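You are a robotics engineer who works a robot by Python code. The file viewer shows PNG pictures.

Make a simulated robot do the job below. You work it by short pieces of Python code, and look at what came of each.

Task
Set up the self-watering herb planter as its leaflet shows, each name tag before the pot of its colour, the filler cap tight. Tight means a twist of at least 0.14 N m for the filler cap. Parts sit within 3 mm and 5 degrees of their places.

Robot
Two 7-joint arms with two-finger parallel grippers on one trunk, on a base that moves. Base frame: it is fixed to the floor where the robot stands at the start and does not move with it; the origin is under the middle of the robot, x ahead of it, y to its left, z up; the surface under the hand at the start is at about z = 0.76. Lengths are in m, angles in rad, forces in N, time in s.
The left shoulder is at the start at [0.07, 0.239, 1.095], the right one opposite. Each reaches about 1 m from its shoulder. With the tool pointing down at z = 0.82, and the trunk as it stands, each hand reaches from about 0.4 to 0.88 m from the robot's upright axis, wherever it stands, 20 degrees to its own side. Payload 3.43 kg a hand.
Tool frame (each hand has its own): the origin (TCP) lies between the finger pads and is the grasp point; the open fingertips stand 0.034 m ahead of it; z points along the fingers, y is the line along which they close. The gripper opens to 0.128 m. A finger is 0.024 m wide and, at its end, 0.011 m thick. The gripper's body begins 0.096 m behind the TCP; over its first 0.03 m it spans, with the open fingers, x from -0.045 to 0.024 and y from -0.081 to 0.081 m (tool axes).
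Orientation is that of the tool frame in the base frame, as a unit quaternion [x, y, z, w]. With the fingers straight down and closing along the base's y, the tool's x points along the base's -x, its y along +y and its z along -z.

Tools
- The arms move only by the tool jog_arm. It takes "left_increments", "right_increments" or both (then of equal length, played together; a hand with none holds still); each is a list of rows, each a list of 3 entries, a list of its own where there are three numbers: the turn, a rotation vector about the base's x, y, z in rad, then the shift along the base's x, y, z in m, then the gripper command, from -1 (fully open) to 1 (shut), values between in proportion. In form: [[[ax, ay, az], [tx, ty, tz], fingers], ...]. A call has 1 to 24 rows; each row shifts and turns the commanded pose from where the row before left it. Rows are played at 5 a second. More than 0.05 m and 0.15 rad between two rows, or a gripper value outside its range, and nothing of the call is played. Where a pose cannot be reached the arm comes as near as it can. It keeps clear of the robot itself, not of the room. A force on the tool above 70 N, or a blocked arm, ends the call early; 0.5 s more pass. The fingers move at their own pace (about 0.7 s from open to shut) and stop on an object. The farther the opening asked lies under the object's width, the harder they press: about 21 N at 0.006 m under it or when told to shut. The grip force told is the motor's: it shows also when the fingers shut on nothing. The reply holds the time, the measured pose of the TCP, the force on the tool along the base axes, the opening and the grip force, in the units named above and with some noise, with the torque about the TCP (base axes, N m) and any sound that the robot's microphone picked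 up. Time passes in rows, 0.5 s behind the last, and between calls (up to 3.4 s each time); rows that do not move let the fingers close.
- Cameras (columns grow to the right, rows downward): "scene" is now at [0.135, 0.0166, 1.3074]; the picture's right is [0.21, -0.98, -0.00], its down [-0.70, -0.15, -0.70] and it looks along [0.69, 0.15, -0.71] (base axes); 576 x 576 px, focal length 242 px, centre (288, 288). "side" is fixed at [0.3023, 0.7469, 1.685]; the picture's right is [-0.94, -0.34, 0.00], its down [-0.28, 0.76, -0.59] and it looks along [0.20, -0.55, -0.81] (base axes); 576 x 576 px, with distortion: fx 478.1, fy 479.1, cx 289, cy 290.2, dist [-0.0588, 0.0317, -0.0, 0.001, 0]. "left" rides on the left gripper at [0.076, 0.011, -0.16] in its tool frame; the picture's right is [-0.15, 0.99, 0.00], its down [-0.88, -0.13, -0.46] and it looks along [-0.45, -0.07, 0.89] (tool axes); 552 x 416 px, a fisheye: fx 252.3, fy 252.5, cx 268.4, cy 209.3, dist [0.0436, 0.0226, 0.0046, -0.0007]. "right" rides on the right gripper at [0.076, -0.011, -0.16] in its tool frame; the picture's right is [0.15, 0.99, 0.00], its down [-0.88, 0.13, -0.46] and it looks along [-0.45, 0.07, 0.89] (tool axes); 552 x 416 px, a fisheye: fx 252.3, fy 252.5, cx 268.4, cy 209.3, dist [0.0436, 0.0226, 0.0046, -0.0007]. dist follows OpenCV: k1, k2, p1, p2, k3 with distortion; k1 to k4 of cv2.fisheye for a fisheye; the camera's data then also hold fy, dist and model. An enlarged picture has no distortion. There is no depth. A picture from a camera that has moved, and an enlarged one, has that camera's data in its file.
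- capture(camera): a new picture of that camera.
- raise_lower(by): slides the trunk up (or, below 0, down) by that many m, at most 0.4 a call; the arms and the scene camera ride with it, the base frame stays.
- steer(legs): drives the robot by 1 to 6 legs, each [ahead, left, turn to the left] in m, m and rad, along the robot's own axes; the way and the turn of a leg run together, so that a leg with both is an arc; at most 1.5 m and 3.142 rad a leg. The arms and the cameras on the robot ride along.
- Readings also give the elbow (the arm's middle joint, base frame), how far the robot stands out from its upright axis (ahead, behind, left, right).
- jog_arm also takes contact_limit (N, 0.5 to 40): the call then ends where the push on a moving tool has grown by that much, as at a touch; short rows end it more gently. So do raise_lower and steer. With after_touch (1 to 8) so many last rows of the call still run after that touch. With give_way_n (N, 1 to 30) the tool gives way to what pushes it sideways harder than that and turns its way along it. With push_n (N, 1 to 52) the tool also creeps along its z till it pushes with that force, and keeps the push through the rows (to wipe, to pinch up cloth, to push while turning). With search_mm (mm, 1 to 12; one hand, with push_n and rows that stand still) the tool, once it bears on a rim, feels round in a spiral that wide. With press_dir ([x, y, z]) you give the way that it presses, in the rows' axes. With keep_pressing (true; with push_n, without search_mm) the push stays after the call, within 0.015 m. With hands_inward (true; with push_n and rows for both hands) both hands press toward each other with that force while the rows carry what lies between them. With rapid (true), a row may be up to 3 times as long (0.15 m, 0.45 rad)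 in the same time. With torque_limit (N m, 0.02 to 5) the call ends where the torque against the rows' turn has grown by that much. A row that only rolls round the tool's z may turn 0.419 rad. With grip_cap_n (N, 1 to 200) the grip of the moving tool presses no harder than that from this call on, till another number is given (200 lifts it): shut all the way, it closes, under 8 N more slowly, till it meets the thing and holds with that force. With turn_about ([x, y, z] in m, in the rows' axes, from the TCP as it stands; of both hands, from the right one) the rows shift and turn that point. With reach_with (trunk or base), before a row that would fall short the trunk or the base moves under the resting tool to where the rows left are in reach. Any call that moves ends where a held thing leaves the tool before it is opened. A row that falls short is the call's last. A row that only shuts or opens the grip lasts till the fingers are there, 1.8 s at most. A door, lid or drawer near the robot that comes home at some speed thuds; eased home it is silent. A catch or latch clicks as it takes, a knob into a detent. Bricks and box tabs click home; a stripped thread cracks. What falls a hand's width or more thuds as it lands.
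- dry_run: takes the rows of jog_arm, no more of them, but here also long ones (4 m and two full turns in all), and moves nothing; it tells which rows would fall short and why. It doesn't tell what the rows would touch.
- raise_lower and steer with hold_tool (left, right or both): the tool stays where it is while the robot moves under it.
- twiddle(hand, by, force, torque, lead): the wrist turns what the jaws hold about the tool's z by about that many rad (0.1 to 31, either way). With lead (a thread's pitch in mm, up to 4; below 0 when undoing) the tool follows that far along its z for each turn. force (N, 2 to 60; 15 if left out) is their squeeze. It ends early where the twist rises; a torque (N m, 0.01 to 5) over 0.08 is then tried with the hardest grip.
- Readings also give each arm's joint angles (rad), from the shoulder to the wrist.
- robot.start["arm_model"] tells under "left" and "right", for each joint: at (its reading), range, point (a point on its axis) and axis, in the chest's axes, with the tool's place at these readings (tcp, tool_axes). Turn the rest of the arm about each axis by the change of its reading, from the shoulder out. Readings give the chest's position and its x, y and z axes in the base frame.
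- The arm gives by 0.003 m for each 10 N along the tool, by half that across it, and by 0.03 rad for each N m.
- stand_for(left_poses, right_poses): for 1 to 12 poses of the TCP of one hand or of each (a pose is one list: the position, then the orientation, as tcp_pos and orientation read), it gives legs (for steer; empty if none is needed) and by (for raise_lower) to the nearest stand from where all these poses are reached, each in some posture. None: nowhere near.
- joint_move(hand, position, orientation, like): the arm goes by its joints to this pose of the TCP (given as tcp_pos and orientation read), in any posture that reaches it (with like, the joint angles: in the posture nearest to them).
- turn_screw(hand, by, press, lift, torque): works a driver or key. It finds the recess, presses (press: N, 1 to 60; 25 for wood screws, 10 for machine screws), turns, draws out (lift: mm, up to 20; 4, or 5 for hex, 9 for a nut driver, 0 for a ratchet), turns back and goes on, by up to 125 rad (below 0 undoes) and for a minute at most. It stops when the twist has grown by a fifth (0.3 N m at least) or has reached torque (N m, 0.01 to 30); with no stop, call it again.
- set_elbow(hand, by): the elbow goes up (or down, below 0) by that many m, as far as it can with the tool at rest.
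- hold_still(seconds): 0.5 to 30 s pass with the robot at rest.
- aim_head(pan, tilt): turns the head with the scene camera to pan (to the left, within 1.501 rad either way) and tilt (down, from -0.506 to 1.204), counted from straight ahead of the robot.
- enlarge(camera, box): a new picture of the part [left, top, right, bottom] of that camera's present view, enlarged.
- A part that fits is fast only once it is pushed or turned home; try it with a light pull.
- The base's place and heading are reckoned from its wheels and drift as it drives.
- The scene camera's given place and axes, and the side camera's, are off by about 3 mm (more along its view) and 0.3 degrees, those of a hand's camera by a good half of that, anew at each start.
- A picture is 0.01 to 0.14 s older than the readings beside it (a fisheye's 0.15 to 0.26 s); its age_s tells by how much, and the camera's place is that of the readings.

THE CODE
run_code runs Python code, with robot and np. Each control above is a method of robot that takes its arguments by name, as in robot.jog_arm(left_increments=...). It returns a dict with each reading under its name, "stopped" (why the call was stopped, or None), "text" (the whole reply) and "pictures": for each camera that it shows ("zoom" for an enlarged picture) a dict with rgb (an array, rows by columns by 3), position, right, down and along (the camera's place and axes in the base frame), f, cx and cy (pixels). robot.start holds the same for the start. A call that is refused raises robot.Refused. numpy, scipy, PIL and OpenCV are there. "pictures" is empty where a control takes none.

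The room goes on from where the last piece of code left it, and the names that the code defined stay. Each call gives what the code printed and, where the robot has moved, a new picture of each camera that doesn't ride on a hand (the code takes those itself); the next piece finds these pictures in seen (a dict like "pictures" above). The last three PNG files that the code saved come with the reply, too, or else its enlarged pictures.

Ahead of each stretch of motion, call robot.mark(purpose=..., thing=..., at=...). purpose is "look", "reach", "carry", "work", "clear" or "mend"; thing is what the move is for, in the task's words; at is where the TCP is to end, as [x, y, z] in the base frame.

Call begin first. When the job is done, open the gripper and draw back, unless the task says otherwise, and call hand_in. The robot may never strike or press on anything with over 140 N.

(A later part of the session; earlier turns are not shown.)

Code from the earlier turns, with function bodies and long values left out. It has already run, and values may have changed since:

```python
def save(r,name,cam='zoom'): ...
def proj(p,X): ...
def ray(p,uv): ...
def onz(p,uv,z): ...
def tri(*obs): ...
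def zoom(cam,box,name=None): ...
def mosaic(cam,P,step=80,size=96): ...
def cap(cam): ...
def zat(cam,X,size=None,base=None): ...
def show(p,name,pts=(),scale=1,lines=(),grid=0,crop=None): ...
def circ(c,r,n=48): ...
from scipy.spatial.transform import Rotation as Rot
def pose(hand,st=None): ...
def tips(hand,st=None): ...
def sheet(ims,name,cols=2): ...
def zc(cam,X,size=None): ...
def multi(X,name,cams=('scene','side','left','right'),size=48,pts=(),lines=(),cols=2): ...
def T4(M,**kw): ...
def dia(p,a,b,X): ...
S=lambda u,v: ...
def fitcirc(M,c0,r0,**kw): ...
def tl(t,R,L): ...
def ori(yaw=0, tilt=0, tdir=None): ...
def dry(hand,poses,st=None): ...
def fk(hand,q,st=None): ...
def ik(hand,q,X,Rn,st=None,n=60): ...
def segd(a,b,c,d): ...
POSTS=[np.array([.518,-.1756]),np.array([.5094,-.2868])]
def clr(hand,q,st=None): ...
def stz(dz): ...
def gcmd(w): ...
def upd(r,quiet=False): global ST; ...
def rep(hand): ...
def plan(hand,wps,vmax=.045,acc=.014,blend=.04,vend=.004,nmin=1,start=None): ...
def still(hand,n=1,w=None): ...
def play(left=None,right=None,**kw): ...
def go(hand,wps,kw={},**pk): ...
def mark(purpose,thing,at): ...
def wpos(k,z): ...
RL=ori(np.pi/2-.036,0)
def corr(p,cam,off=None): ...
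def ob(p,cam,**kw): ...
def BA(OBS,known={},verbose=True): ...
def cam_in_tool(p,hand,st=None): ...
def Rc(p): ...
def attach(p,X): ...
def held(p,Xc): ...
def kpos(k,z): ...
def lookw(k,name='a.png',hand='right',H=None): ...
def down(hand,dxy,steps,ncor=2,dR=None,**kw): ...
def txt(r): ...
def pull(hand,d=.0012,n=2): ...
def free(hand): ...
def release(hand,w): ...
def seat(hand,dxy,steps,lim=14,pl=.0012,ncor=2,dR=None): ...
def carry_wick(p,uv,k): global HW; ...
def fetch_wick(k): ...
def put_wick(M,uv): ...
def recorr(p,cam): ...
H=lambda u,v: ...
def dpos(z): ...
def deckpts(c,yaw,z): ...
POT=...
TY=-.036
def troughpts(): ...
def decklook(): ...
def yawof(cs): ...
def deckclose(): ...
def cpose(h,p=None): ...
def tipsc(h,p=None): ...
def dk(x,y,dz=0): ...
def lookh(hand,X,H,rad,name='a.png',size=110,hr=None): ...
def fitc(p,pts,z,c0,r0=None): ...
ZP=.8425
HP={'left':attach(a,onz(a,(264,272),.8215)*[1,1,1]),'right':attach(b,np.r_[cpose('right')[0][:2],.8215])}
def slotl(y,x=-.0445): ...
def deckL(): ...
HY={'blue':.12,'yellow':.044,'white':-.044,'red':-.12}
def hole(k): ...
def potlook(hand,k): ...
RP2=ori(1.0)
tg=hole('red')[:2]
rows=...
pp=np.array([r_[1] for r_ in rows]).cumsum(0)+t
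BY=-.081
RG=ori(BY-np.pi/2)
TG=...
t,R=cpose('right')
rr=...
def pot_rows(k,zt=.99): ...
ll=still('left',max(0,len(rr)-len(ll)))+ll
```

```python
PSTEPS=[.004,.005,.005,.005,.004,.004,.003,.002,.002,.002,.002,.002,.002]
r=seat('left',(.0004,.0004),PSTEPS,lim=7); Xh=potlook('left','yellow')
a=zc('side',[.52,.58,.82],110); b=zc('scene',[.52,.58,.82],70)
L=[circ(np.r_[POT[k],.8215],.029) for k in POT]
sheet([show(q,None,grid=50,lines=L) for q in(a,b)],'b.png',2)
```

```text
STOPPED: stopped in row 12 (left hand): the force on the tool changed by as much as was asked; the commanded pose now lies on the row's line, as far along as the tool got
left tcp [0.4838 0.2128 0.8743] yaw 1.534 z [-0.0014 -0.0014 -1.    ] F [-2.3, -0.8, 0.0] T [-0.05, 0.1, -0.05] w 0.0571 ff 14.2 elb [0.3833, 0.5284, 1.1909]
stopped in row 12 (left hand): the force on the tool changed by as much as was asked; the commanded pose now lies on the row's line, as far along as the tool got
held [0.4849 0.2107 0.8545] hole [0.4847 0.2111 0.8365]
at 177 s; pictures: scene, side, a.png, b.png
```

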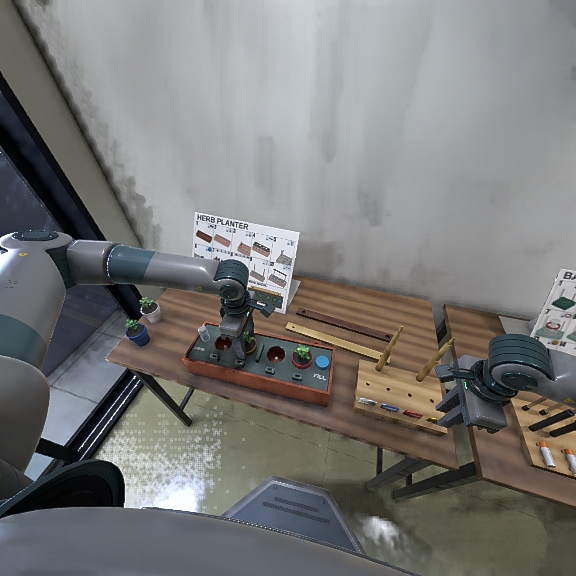

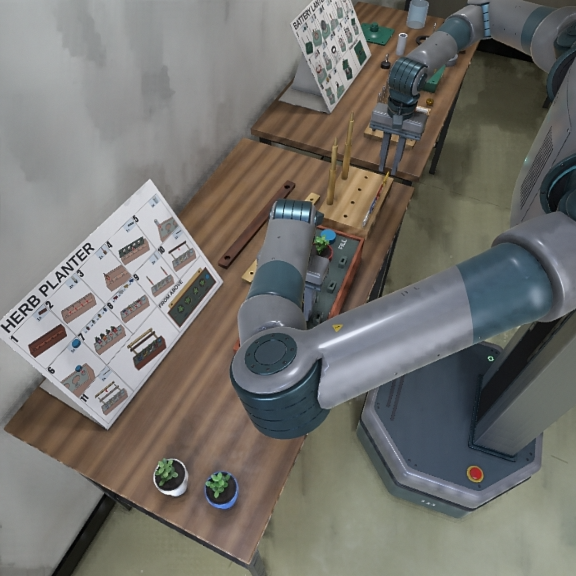

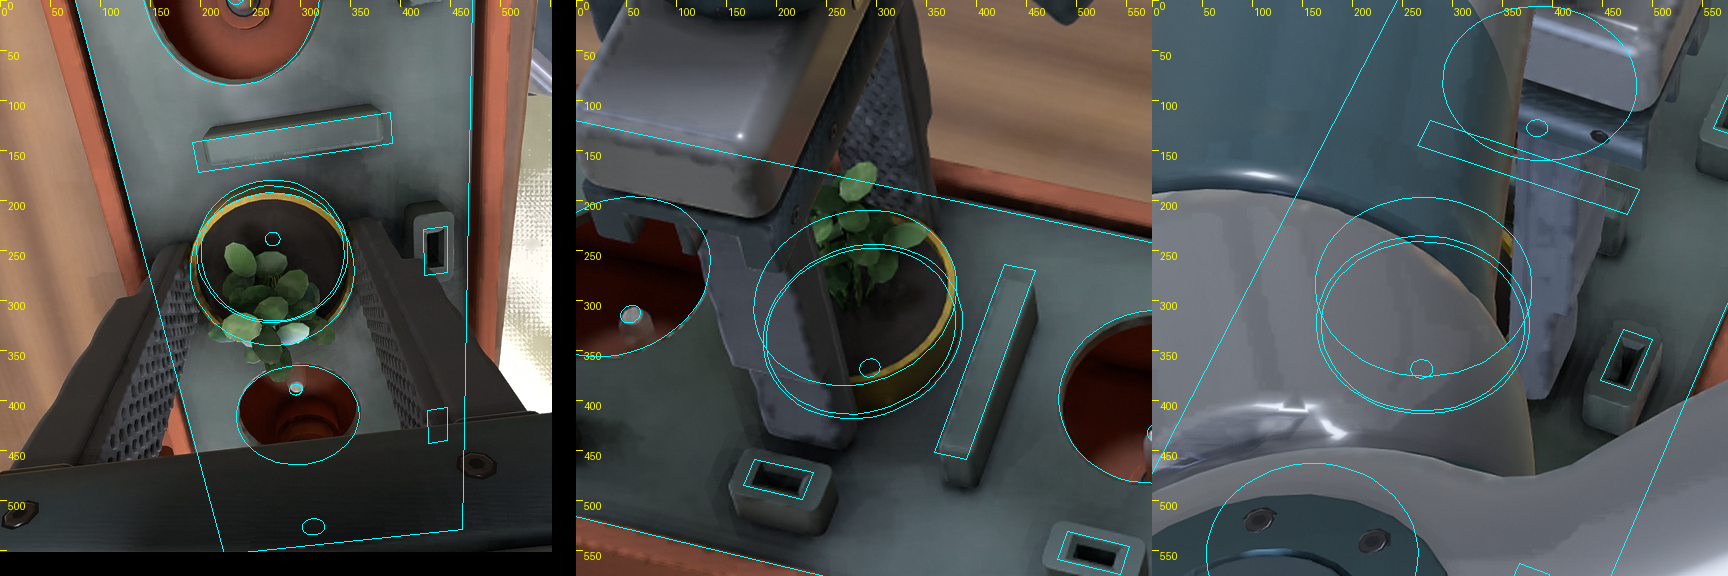

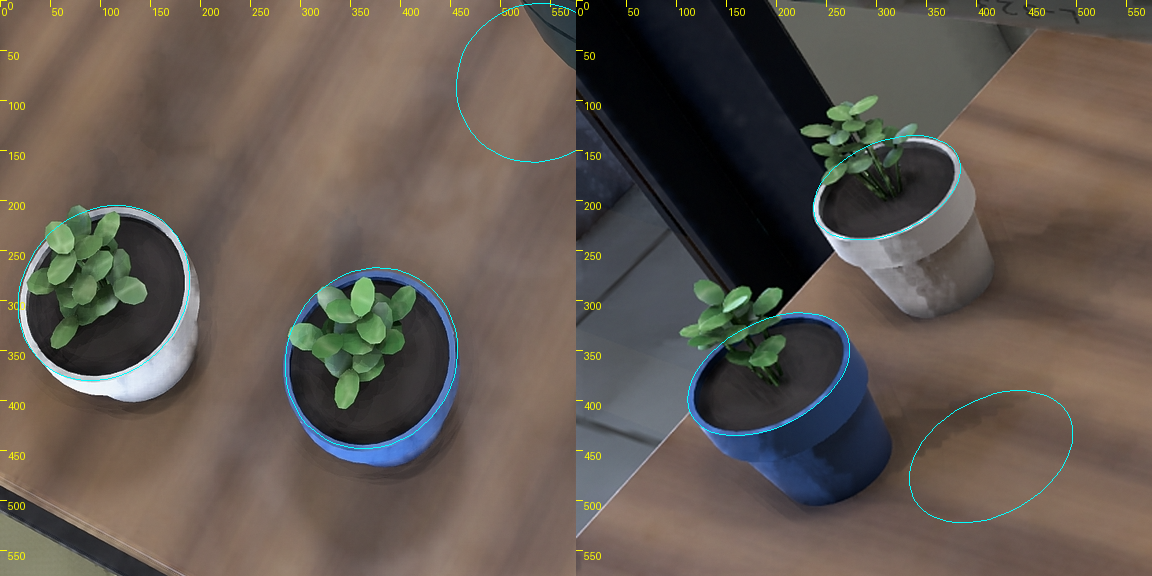

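```python
def fetch_pot(k,prev):
    mark('clear',prev+' pot',pose('left')[0]+[0,0,.06]); release('left',.064)
    t,R=cpose('left'); mark('reach',k+' pot',np.r_[POT[k],ZP])
    rows=plan('left',[(np.r_[t[:2],.965],None,.068),(np.r_[POT[k],.96],RL,.074),(np.r_[POT[k],.87],RL,None),(np.r_[POT[k],ZP],RL,.072)],blend=[.035,.05,.01],start=(t,R))
    play(left=rows); play(left=still('left',1,.045)); rep('left')
    a=zc('left',np.r_[POT[k],.82],170); show(a,'a.png',grid=50,lines=[circ(np.r_[cpose('left')[0][:2],.8215],.0285)],scale=1.5); return a
a=fetch_pot('blue','yellow')
```

```text
left tcp [0.4803 0.5908 0.8437] yaw 1.528 z [ 0.0014  0.0014 -1.    ] F [0.2, 0.2, 0.6] T [0.0, -0.03, 0.0] w 0.057 ff 14.3 elb [0.1765, 0.6552, 1.2249]
at 184 s; pictures: scene, side, a.png
```

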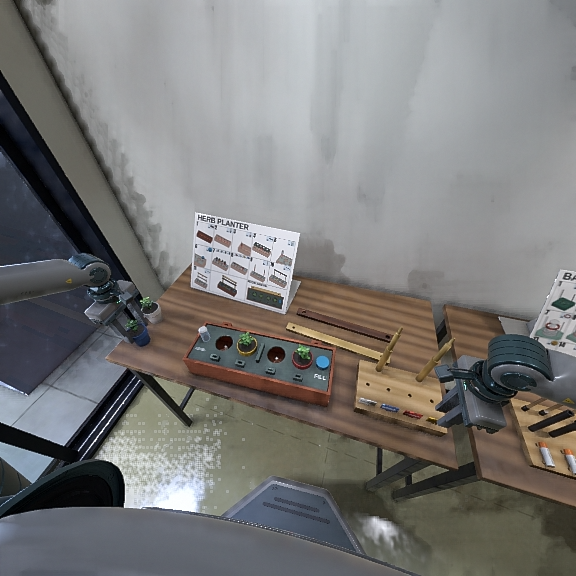

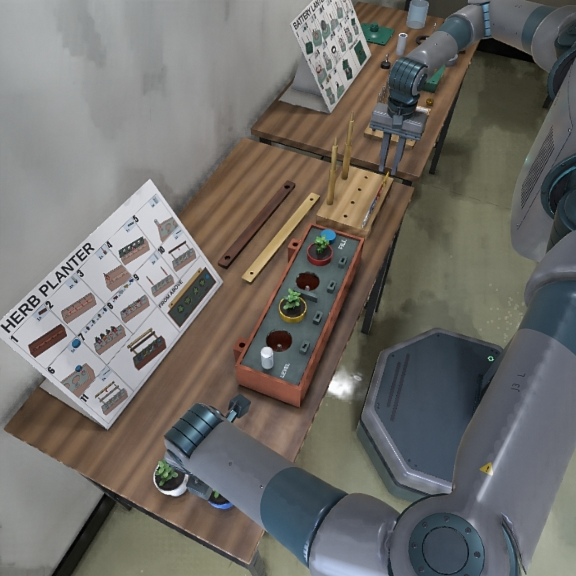

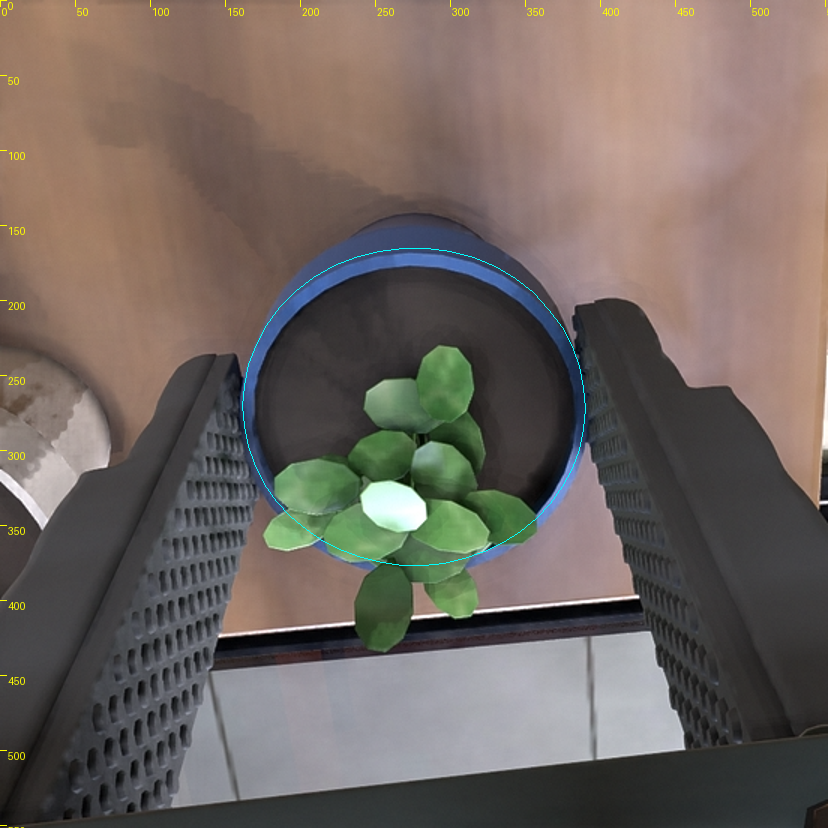

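```python
xx,e_=fitc(a,[S(243,410),S(586,410),S(415,254)],.8215,POT['blue'],.0285); HP['left']=attach(a,np.r_[xx,.8215]); print(xx,cpose('left')[0],e_)
def pot_rows(k,zt=.995):
    t,R=cpose('left'); p=corr(cap('left'),'left'); off=(t-held(p,HP['left']))[:2]; tg=hole(k)[:2]+off
    mark('carry',k+' pot',np.r_[tg,.875])
    return plan('left',[(np.r_[t[:2],zt],None,None),(np.r_[tg,zt],RL,None),(np.r_[tg,.909],None,None)],blend=[.05,.02],start=(t,R),vmax=.04)
play(left=pot_rows('blue',1.0)+still('left',1)); rep('left'); Xh=potlook('left','blue')
```

```text
[0.4798 0.5909] [0.4797 0.59   0.8444] [ 0.0001  0.0001 -0.    ]
left tcp [0.4887 0.2856 0.9061] yaw 1.534 z [-0.0015 -0.007  -1.    ] F [0.6, -0.1, -0.1] T [0.03, -0.02, 0.0] w 0.057 ff 14.5 elb [0.3272, 0.5797, 1.2165]
held [0.4871 0.2858 0.884 ] hole [0.4874 0.2871 0.8365]
at 187 s; pictures: scene, side, a.png
```

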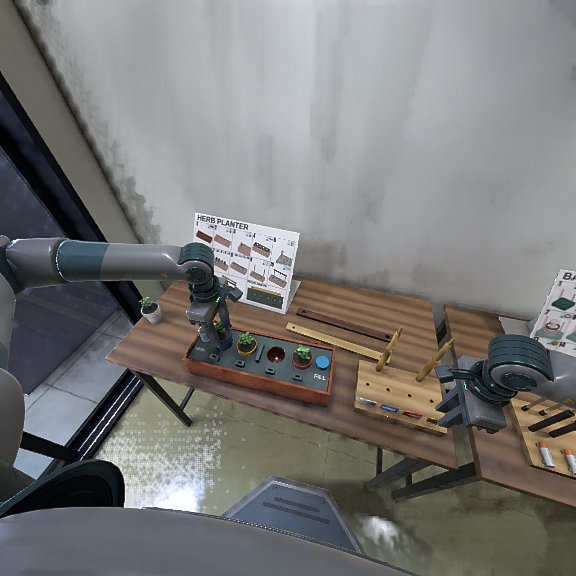

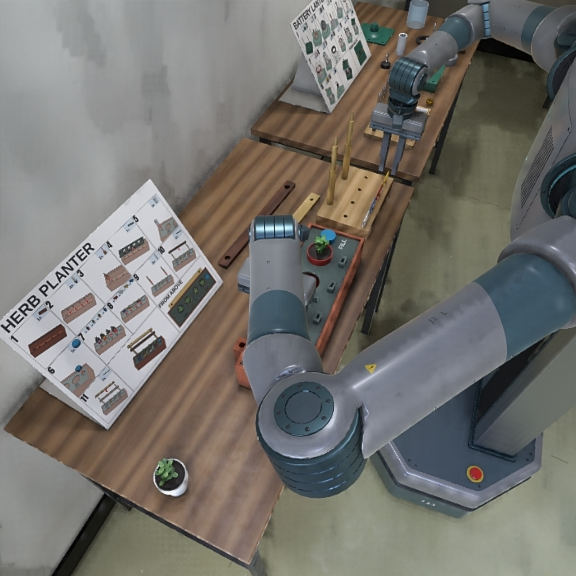

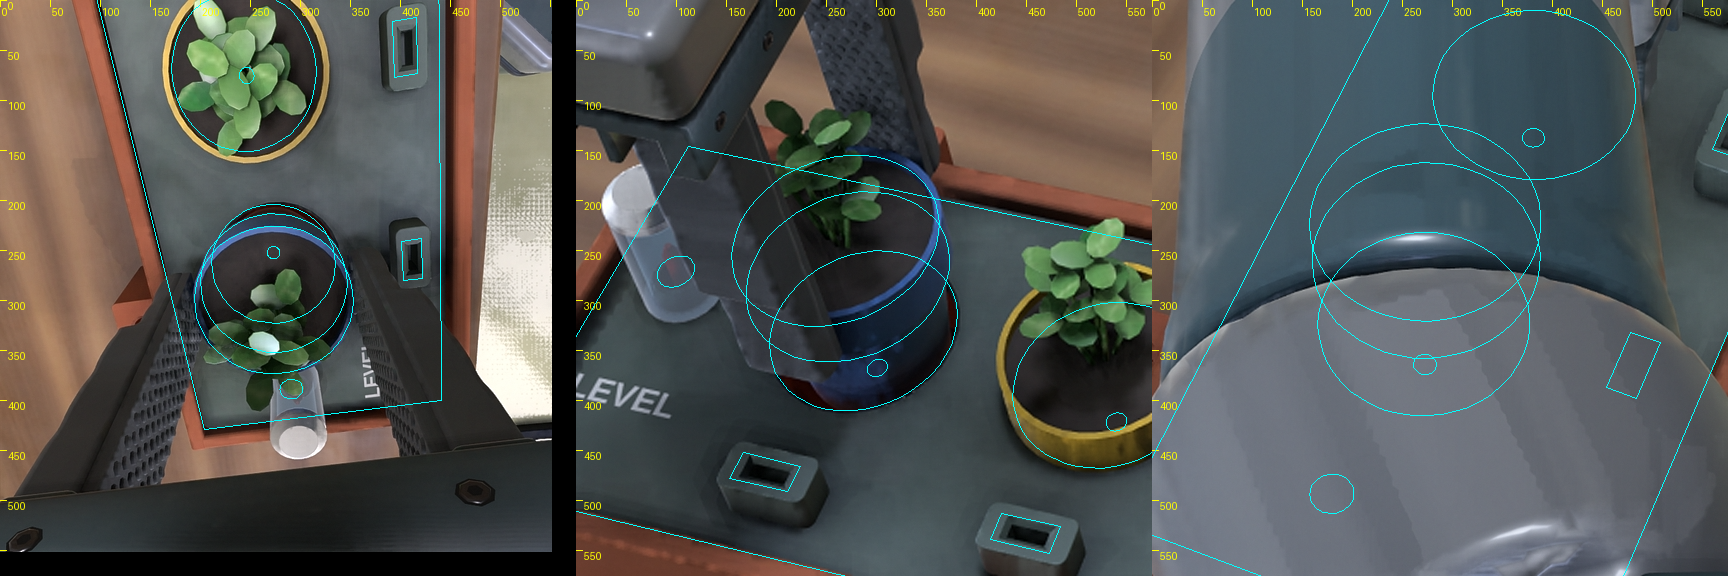

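```python
r=seat('left',(-.0007,.0011),PSTEPS,lim=7); Xh=potlook('left','blue')
a=zc('side',[.575,.60,.82],70); show(a,'b.png',lines=[circ(np.r_[POT['white'],.8215],.029)])
```

```text
STOPPED: stopped in row 11 (left hand): the force on the tool changed by as much as was asked; the commanded pose now lies on the row's line, as far along as the tool got
left tcp [0.4878 0.287  0.8777] yaw 1.534 z [ 0.0013 -0.0043 -1.    ] F [0.5, 0.5, -1.6] T [-0.04, 0.01, 0.0] w 0.057 ff 14.4 elb [0.3311, 0.5785, 1.1993]
stopped in row 11 (left hand): the force on the tool changed by as much as was asked; the commanded pose now lies on the row's line, as far along as the tool got
held [0.4877 0.2869 0.8536] hole [0.4874 0.2871 0.8365]
at 190 s; pictures: scene, side, a.png, b.png
```

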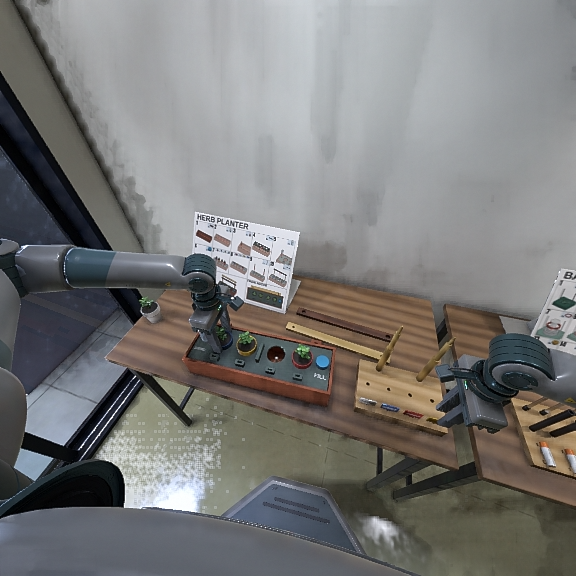

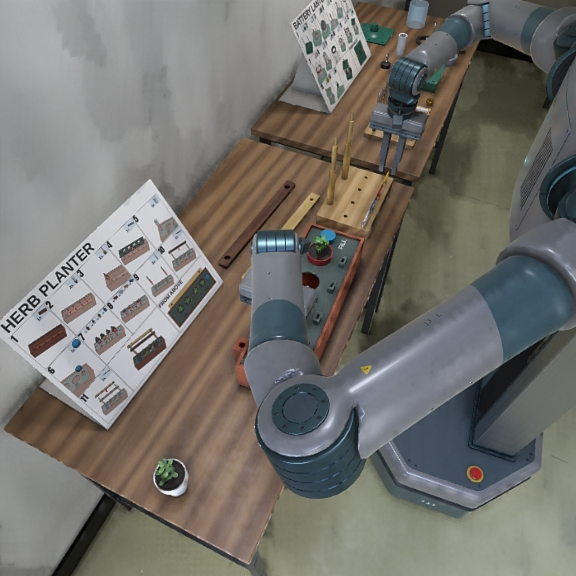

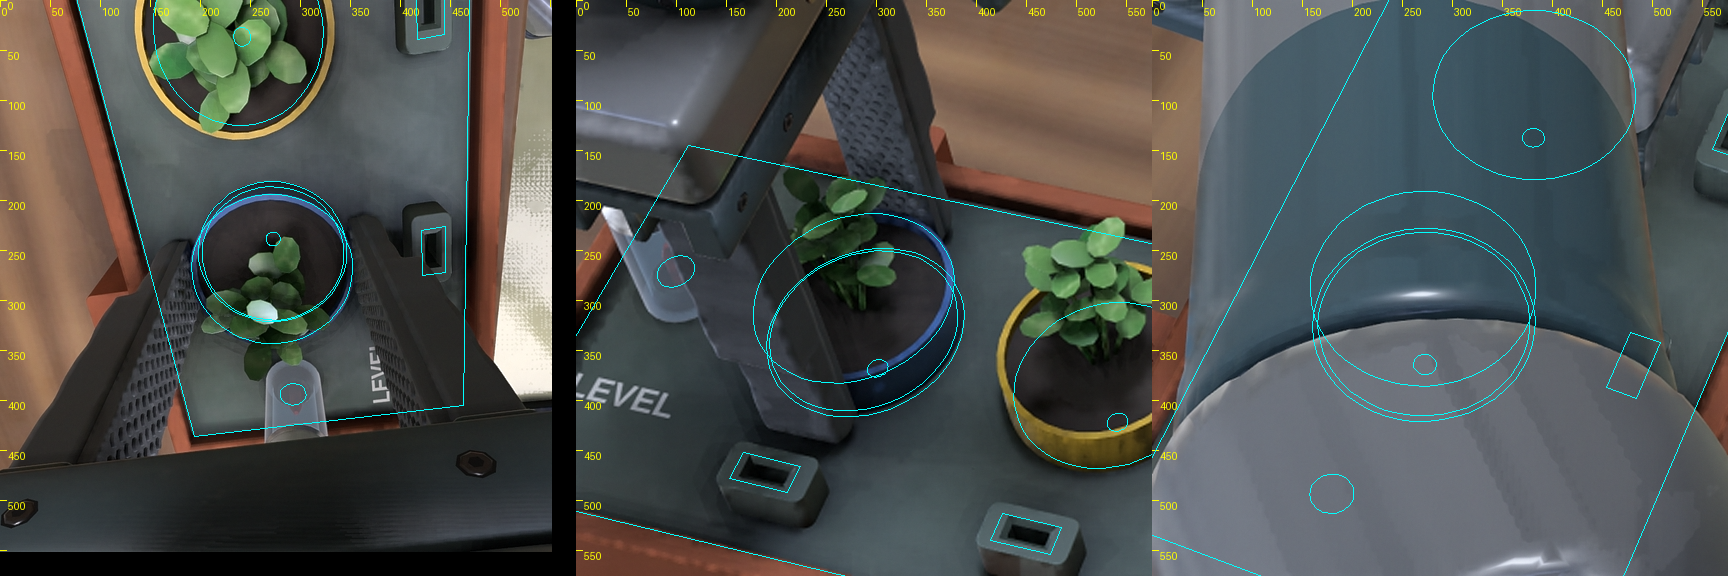

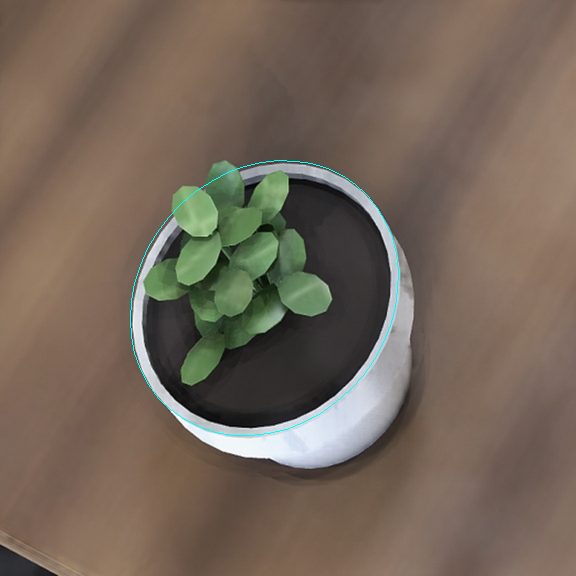

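```python
a=fetch_pot('white','blue')
```

```text
left tcp [0.576  0.6032 0.842 ] yaw 1.534 z [-0.0028  0.0001 -1.    ] F [0.0, -0.1, 0.4] T [0.03, 0.02, 0.01] w 0.0571 ff 14.4 elb [0.2603, 0.6223, 1.2088]
at 195 s; pictures: scene, side, a.png
```

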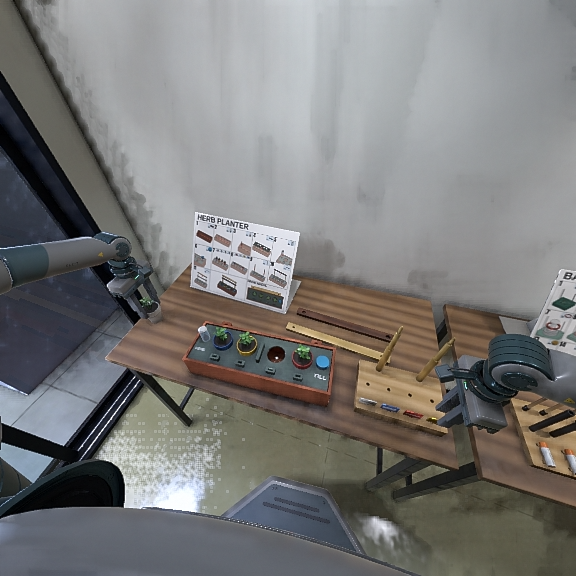

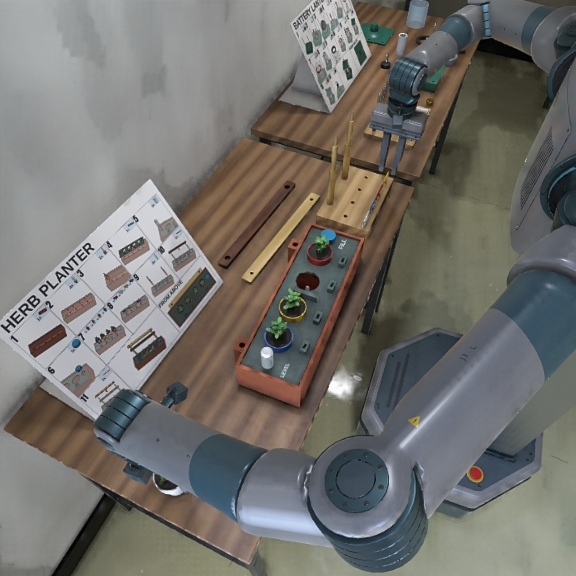

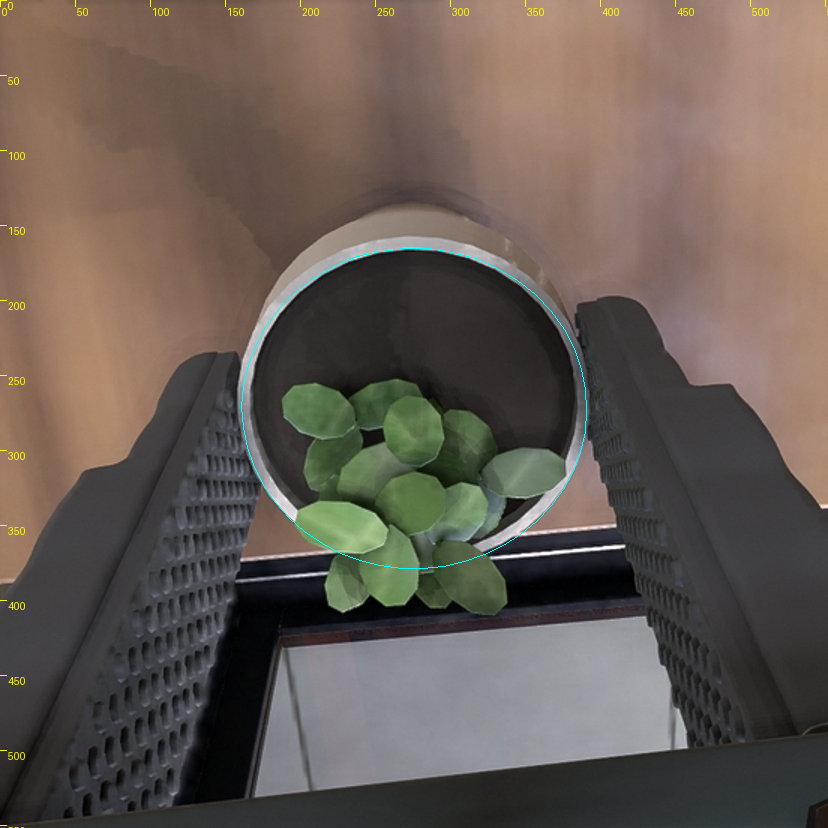

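```python
xx,e_=fitc(a,[S(239,400),S(586,400),S(414,237)],.8215,POT['white'],.0285); HP['left']=attach(a,np.r_[xx,.8215]); print(xx,cpose('left')[0],e_)
play(left=pot_rows('white',1.01)+still('left',2)); rep('left'); Xh=potlook('left','white')
```

```text
[0.5746 0.6006] [0.5746 0.6024 0.8432] [ 0.0001  0.0001 -0.    ]
left tcp [0.4828 0.1248 0.9085] yaw 1.534 z [-0.0028  0.0001 -1.    ] F [1.1, -0.1, -1.1] T [-0.01, -0.01, 0.02] w 0.0571 ff 13.8 elb [0.4395, 0.4552, 1.2021]
held [0.4826 0.1226 0.8884] hole [0.4815 0.1232 0.8365]
at 200 s; pictures: scene, side, a.png
```

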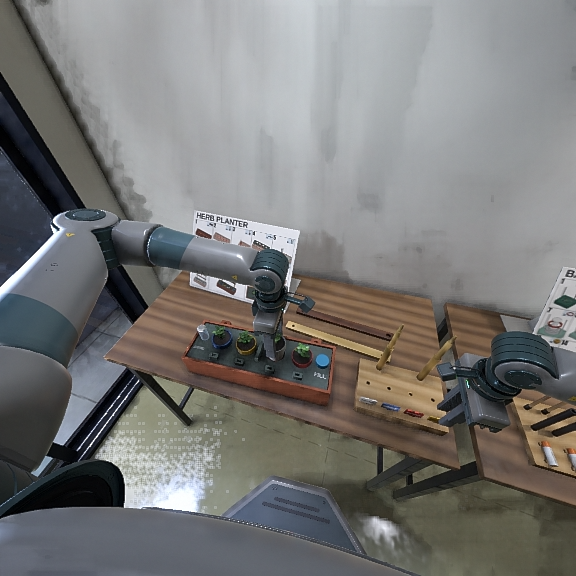

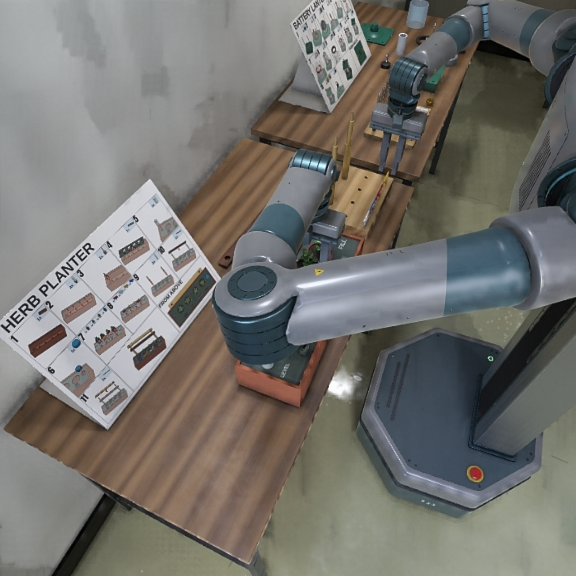

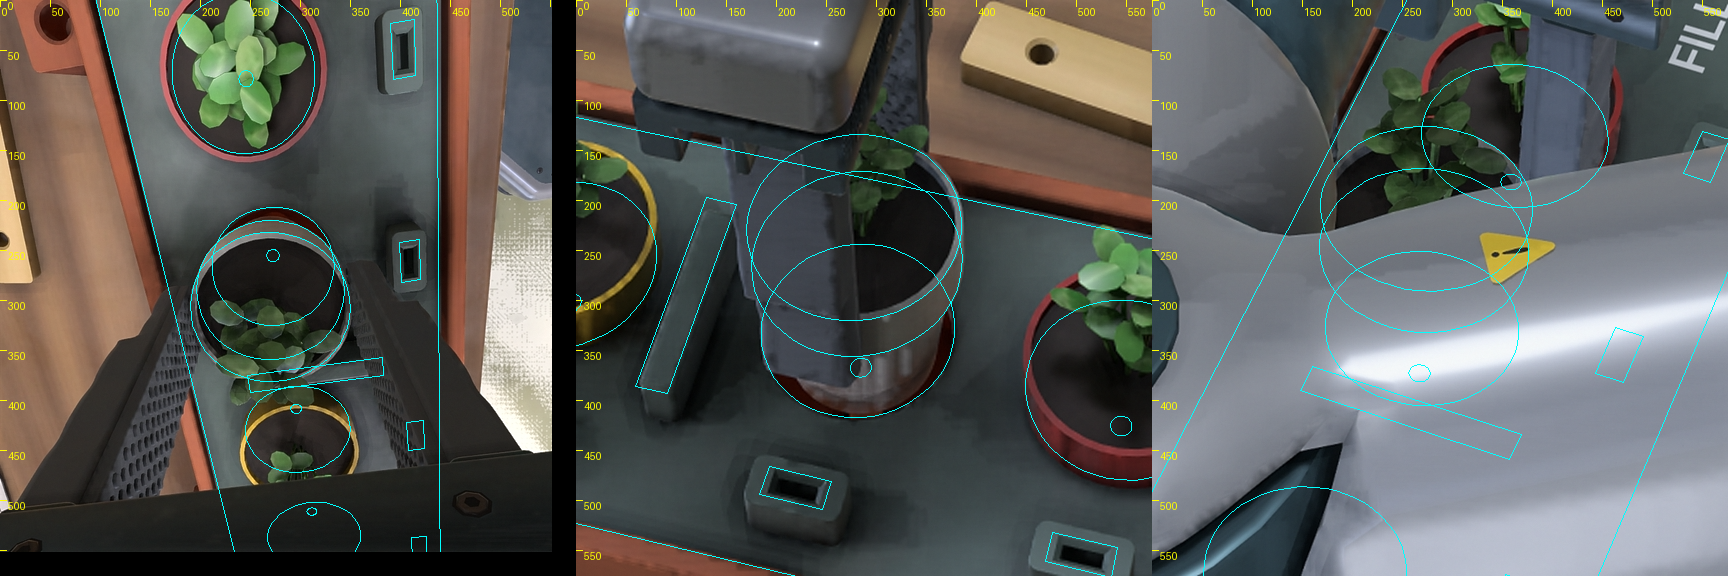

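```python
r=seat('left',(-.0011,.0004),PSTEPS,lim=7); Xh=potlook('left','white')
def tagL(c,z,yaw,t=.003,h=.02):
    Rz=Rot.from_rotvec([0,0,yaw]).as_matrix(); f=lambda x,y,dz:np.r_[c[:2],z]+Rz@[x,y,dz]
    return [[f(-t/2,-.021,0),f(-t/2,.021,0),f(t/2,.021,0),f(t/2,-.021,0),f(-t/2,-.021,0)],[f(-t/2,-.021,0),f(-t/2,-.021,-h),f(-t/2,.021,-h),f(-t/2,.021,0)]]
L=sum([tagL(TG[k],.8168,BY) for k in TG],[])
V=[zc('right',np.r_[TG['yellow'],.81],110),zc('right',np.r_[TG['blue'],.81],200),zc('scene',np.r_[TG['blue'],.81],56),zc('side',np.r_[TG['red'],.81],72)]
sheet([show(q,None,grid=50,lines=L+(tipsc('right') if i==0 else [])) for i,q in enumerate(V)],'b.png',2)
```

```text
STOPPED: stopped in row 12 (left hand): the force on the tool changed by as much as was asked; the commanded pose now lies on the row's line, as far along as the tool got
left tcp [0.482  0.1259 0.8752] yaw 1.534 z [-0.0028  0.0001 -1.    ] F [-0.1, -0.1, -0.1] T [-0.04, -0.04, 0.0] w 0.0571 ff 14.4 elb [0.435, 0.4559, 1.1787]
stopped in row 12 (left hand): the force on the tool changed by as much as was asked; the commanded pose now lies on the row's line, as far along as the tool got
held [0.4817 0.1225 0.8539] hole [0.4815 0.1232 0.8365]
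at 203 s; pictures: scene, side, a.png, b.png
```

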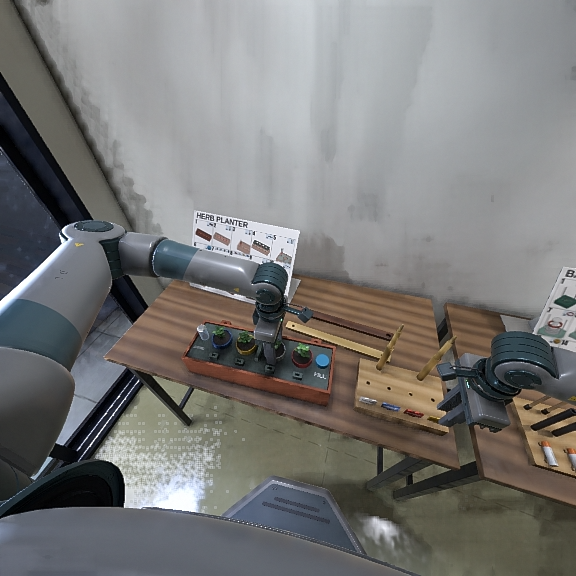

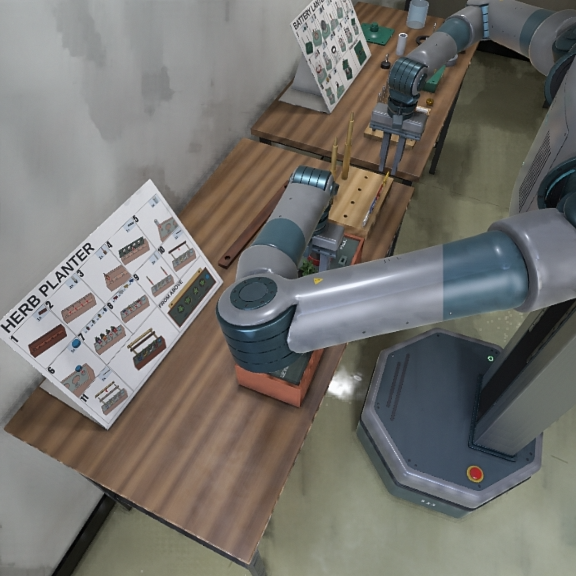

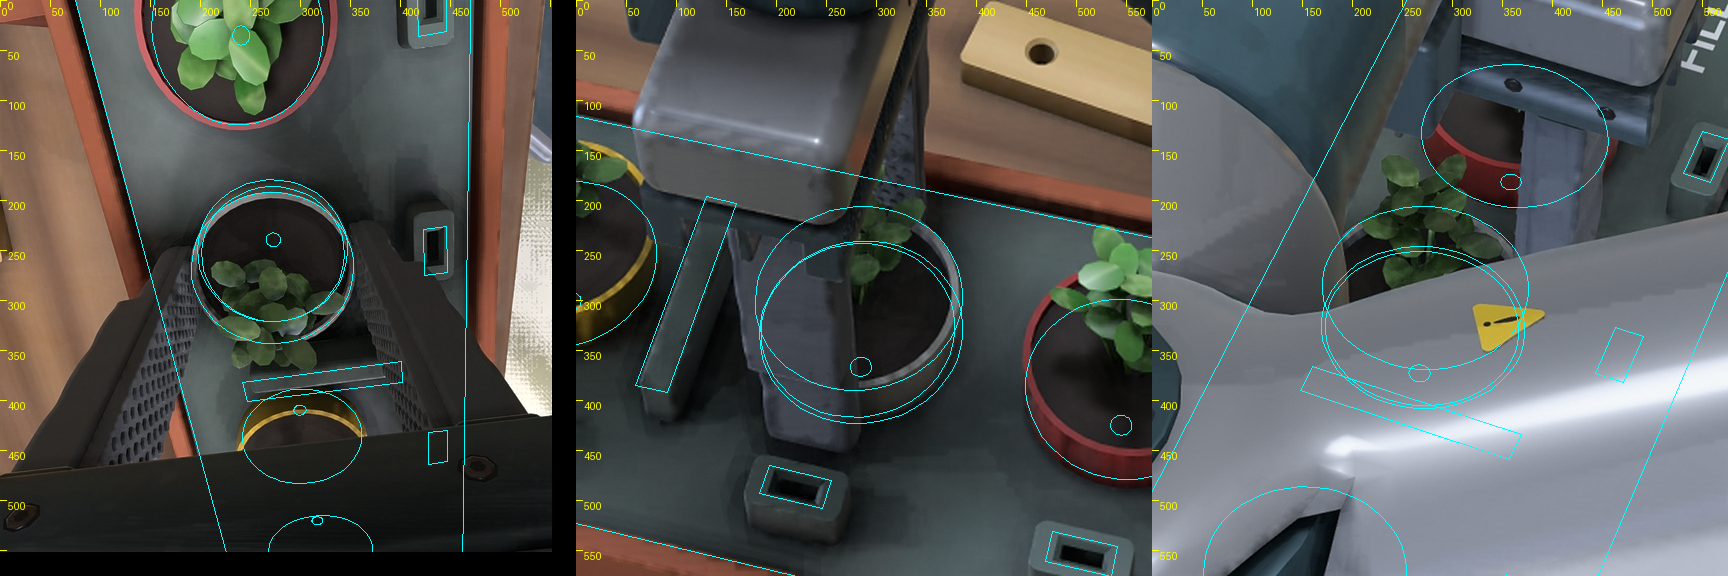

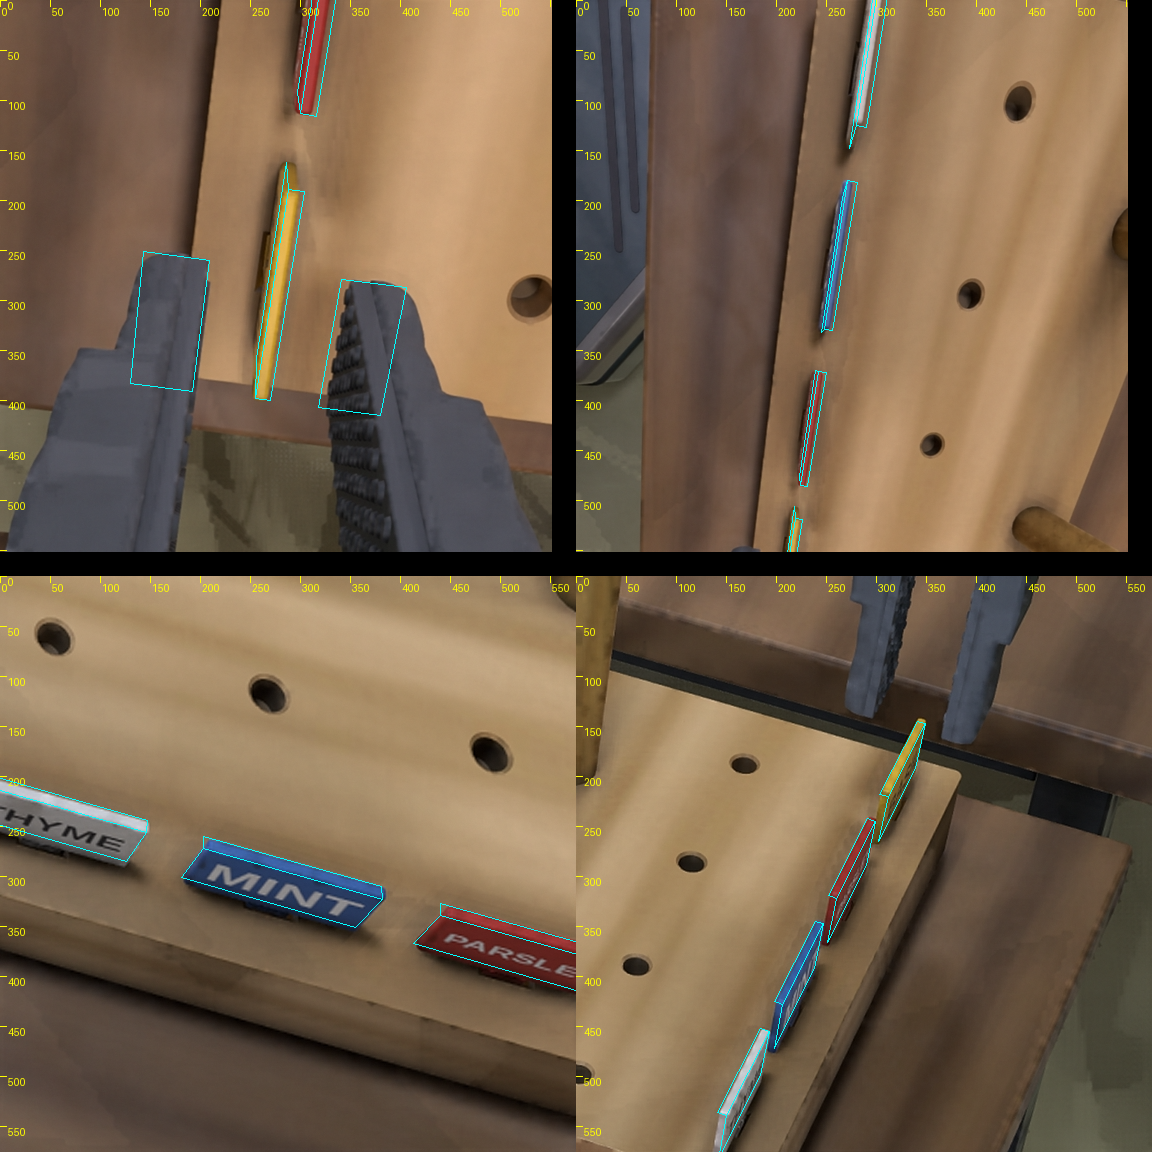

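```python
ZT=.834
mark('clear','white pot',[.55,.56,.98]); release('left',.064)
t,R=cpose('left')
ll=plan('left',[(np.r_[t[:2],.975],None,.07),([.54,.56,.985],None,None)],blend=[.04],start=(t,R))
mark('reach','yellow tag',np.r_[TG['yellow'],ZT])
rr=plan('right',[(np.r_[TG['yellow'],ZT],RG,.016)],vmax=.015,start=cpose('right'))
rr=still('right',len(ll)-len(rr))+rr
play(left=ll,right=rr); play(right=still('right',1,0),grip_cap_n=200); rep('right'); print(cpose('right')[0])
def tagpic(k):
    p=zc('right',np.r_[TG[k],.81],110); show(p,'a.png',grid=50,lines=tagL(TG[k],.8168,BY),scale=1.5); return p
pG=tagpic('yellow')
V=[zc('scene',dk(-.01,y),96) for y in(.1,-.1)]+[zc('side',dk(-.01,y),110) for y in(.1,-.1)]
sheet([show(q,None,grid=50,lines=[circ(hole(k)+[0,0,.0178],.0285) for k in HY]+[slotl(y) for y in HY.values()]) for q in V],'b.png',2)
```

```text
right tcp [ 0.3979 -0.3067  0.8331] yaw -1.650 z [-0.0028  0.0001 -1.    ] F [-0.7, 0.9, 0.5] T [-0.03, 0.02, -0.03] w 0.0022 ff 21.2 elb [0.2504, -0.6095, 1.1285]
[ 0.3977 -0.3056  0.834 ]
at 208 s; pictures: scene, side, a.png, b.png
```

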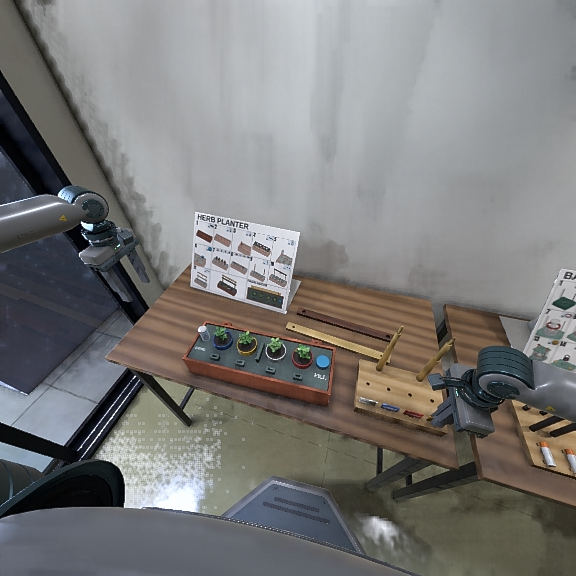

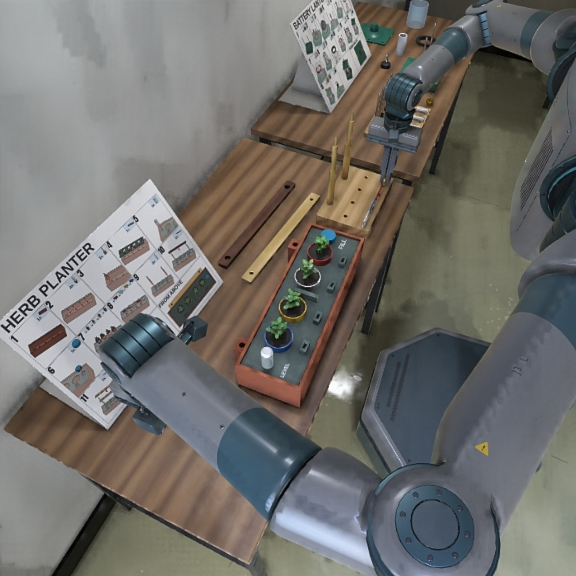

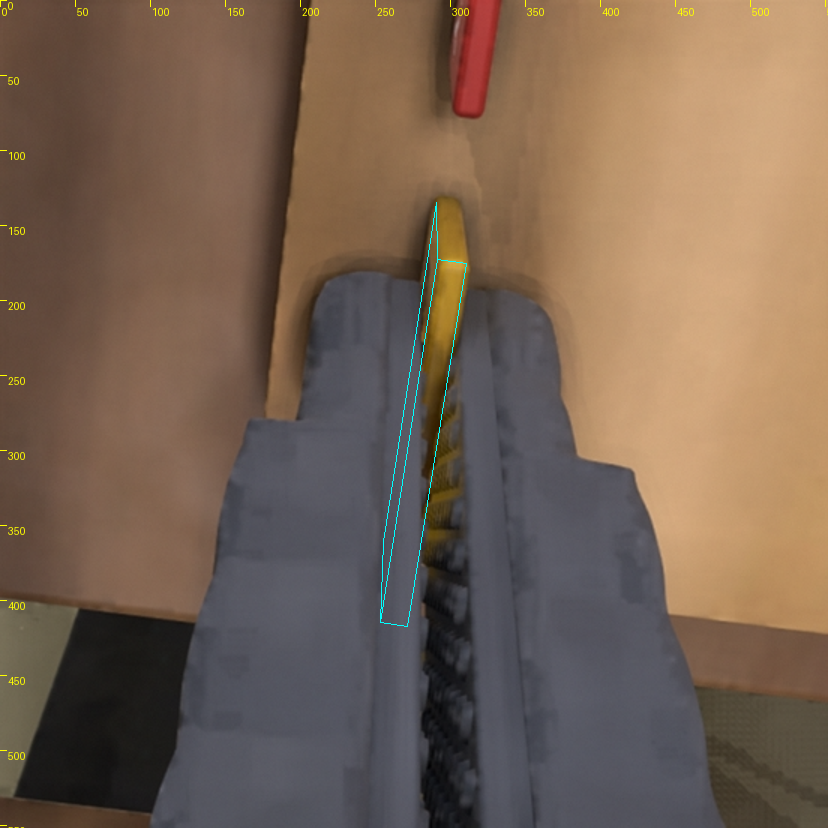

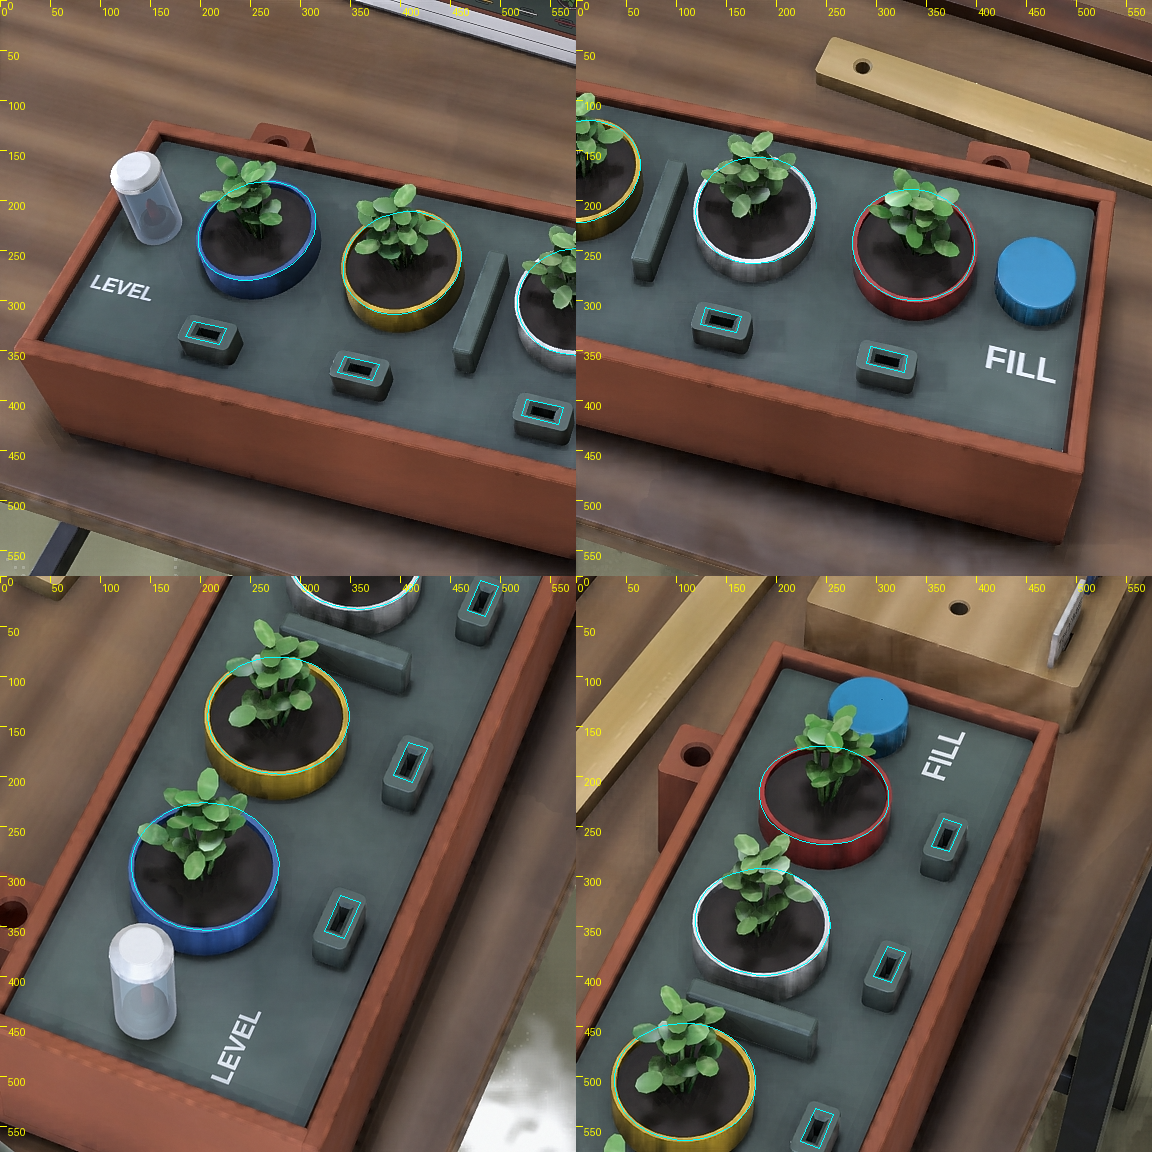

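```python
RG2=ori(TY-np.pi/2)
def slot(k): return dk(-.0445,HY[k],.016)
def carry_tag(k,pG,dx=0,dy=0):
    global HG,HGL
    c=TG[k]+[dx,dy]; HG=attach(pG,np.r_[c,.7968]); HGL=[np.array([attach(pG,X) for X in L]) for L in tagL(c,.8168,BY)]
    t,R=cpose('right'); tg=slot(k)[:2]+(t[:2]-c); Rn=Rot.from_rotvec([0,0,TY-BY]).as_matrix()@R
    mark('carry',k+' name tag',np.r_[tg,.892])
    rows=plan('right',[(np.r_[t[:2],.95],None,None),(np.r_[tg,.95],Rn,None),(np.r_[tg,.914],None,None)],blend=[.06,.025],start=(t,R))
    play(right=rows+still('right',2)); rep('right'); return taglook(k)
def taglook(k):
    p=zc('right',slot(k)+[0,0,.005],100); Xh=held(p,HG); print('held',Xh,'slot',slot(k))
    L=[slotl(HY[k])]+[np.array([held(p,X) for X in l]) for l in HGL]
    V=[p,zc('scene',slot(k)+[0,0,.015],36),zc('side',slot(k)+[0,0,.015],48)]
    sheet([show(q,None,grid=50,lines=L) for q in V]+[show(q,None) for q in V],'a.png',3); return V
V=carry_tag('yellow',pG,-.0003)
```

```text
right tcp [0.4302 0.2124 0.9137] yaw -1.613 z [ 0.0014 -0.0014 -1.    ] F [0.1, -0.7, -0.1] T [0.01, 0.0, 0.0] w 0.0022 ff 21.1 elb [0.4671, -0.1237, 1.1427]
held [0.4285 0.2131 0.8766] slot [0.4279 0.2134 0.8525]
at 213 s; pictures: scene, side, a.png
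```

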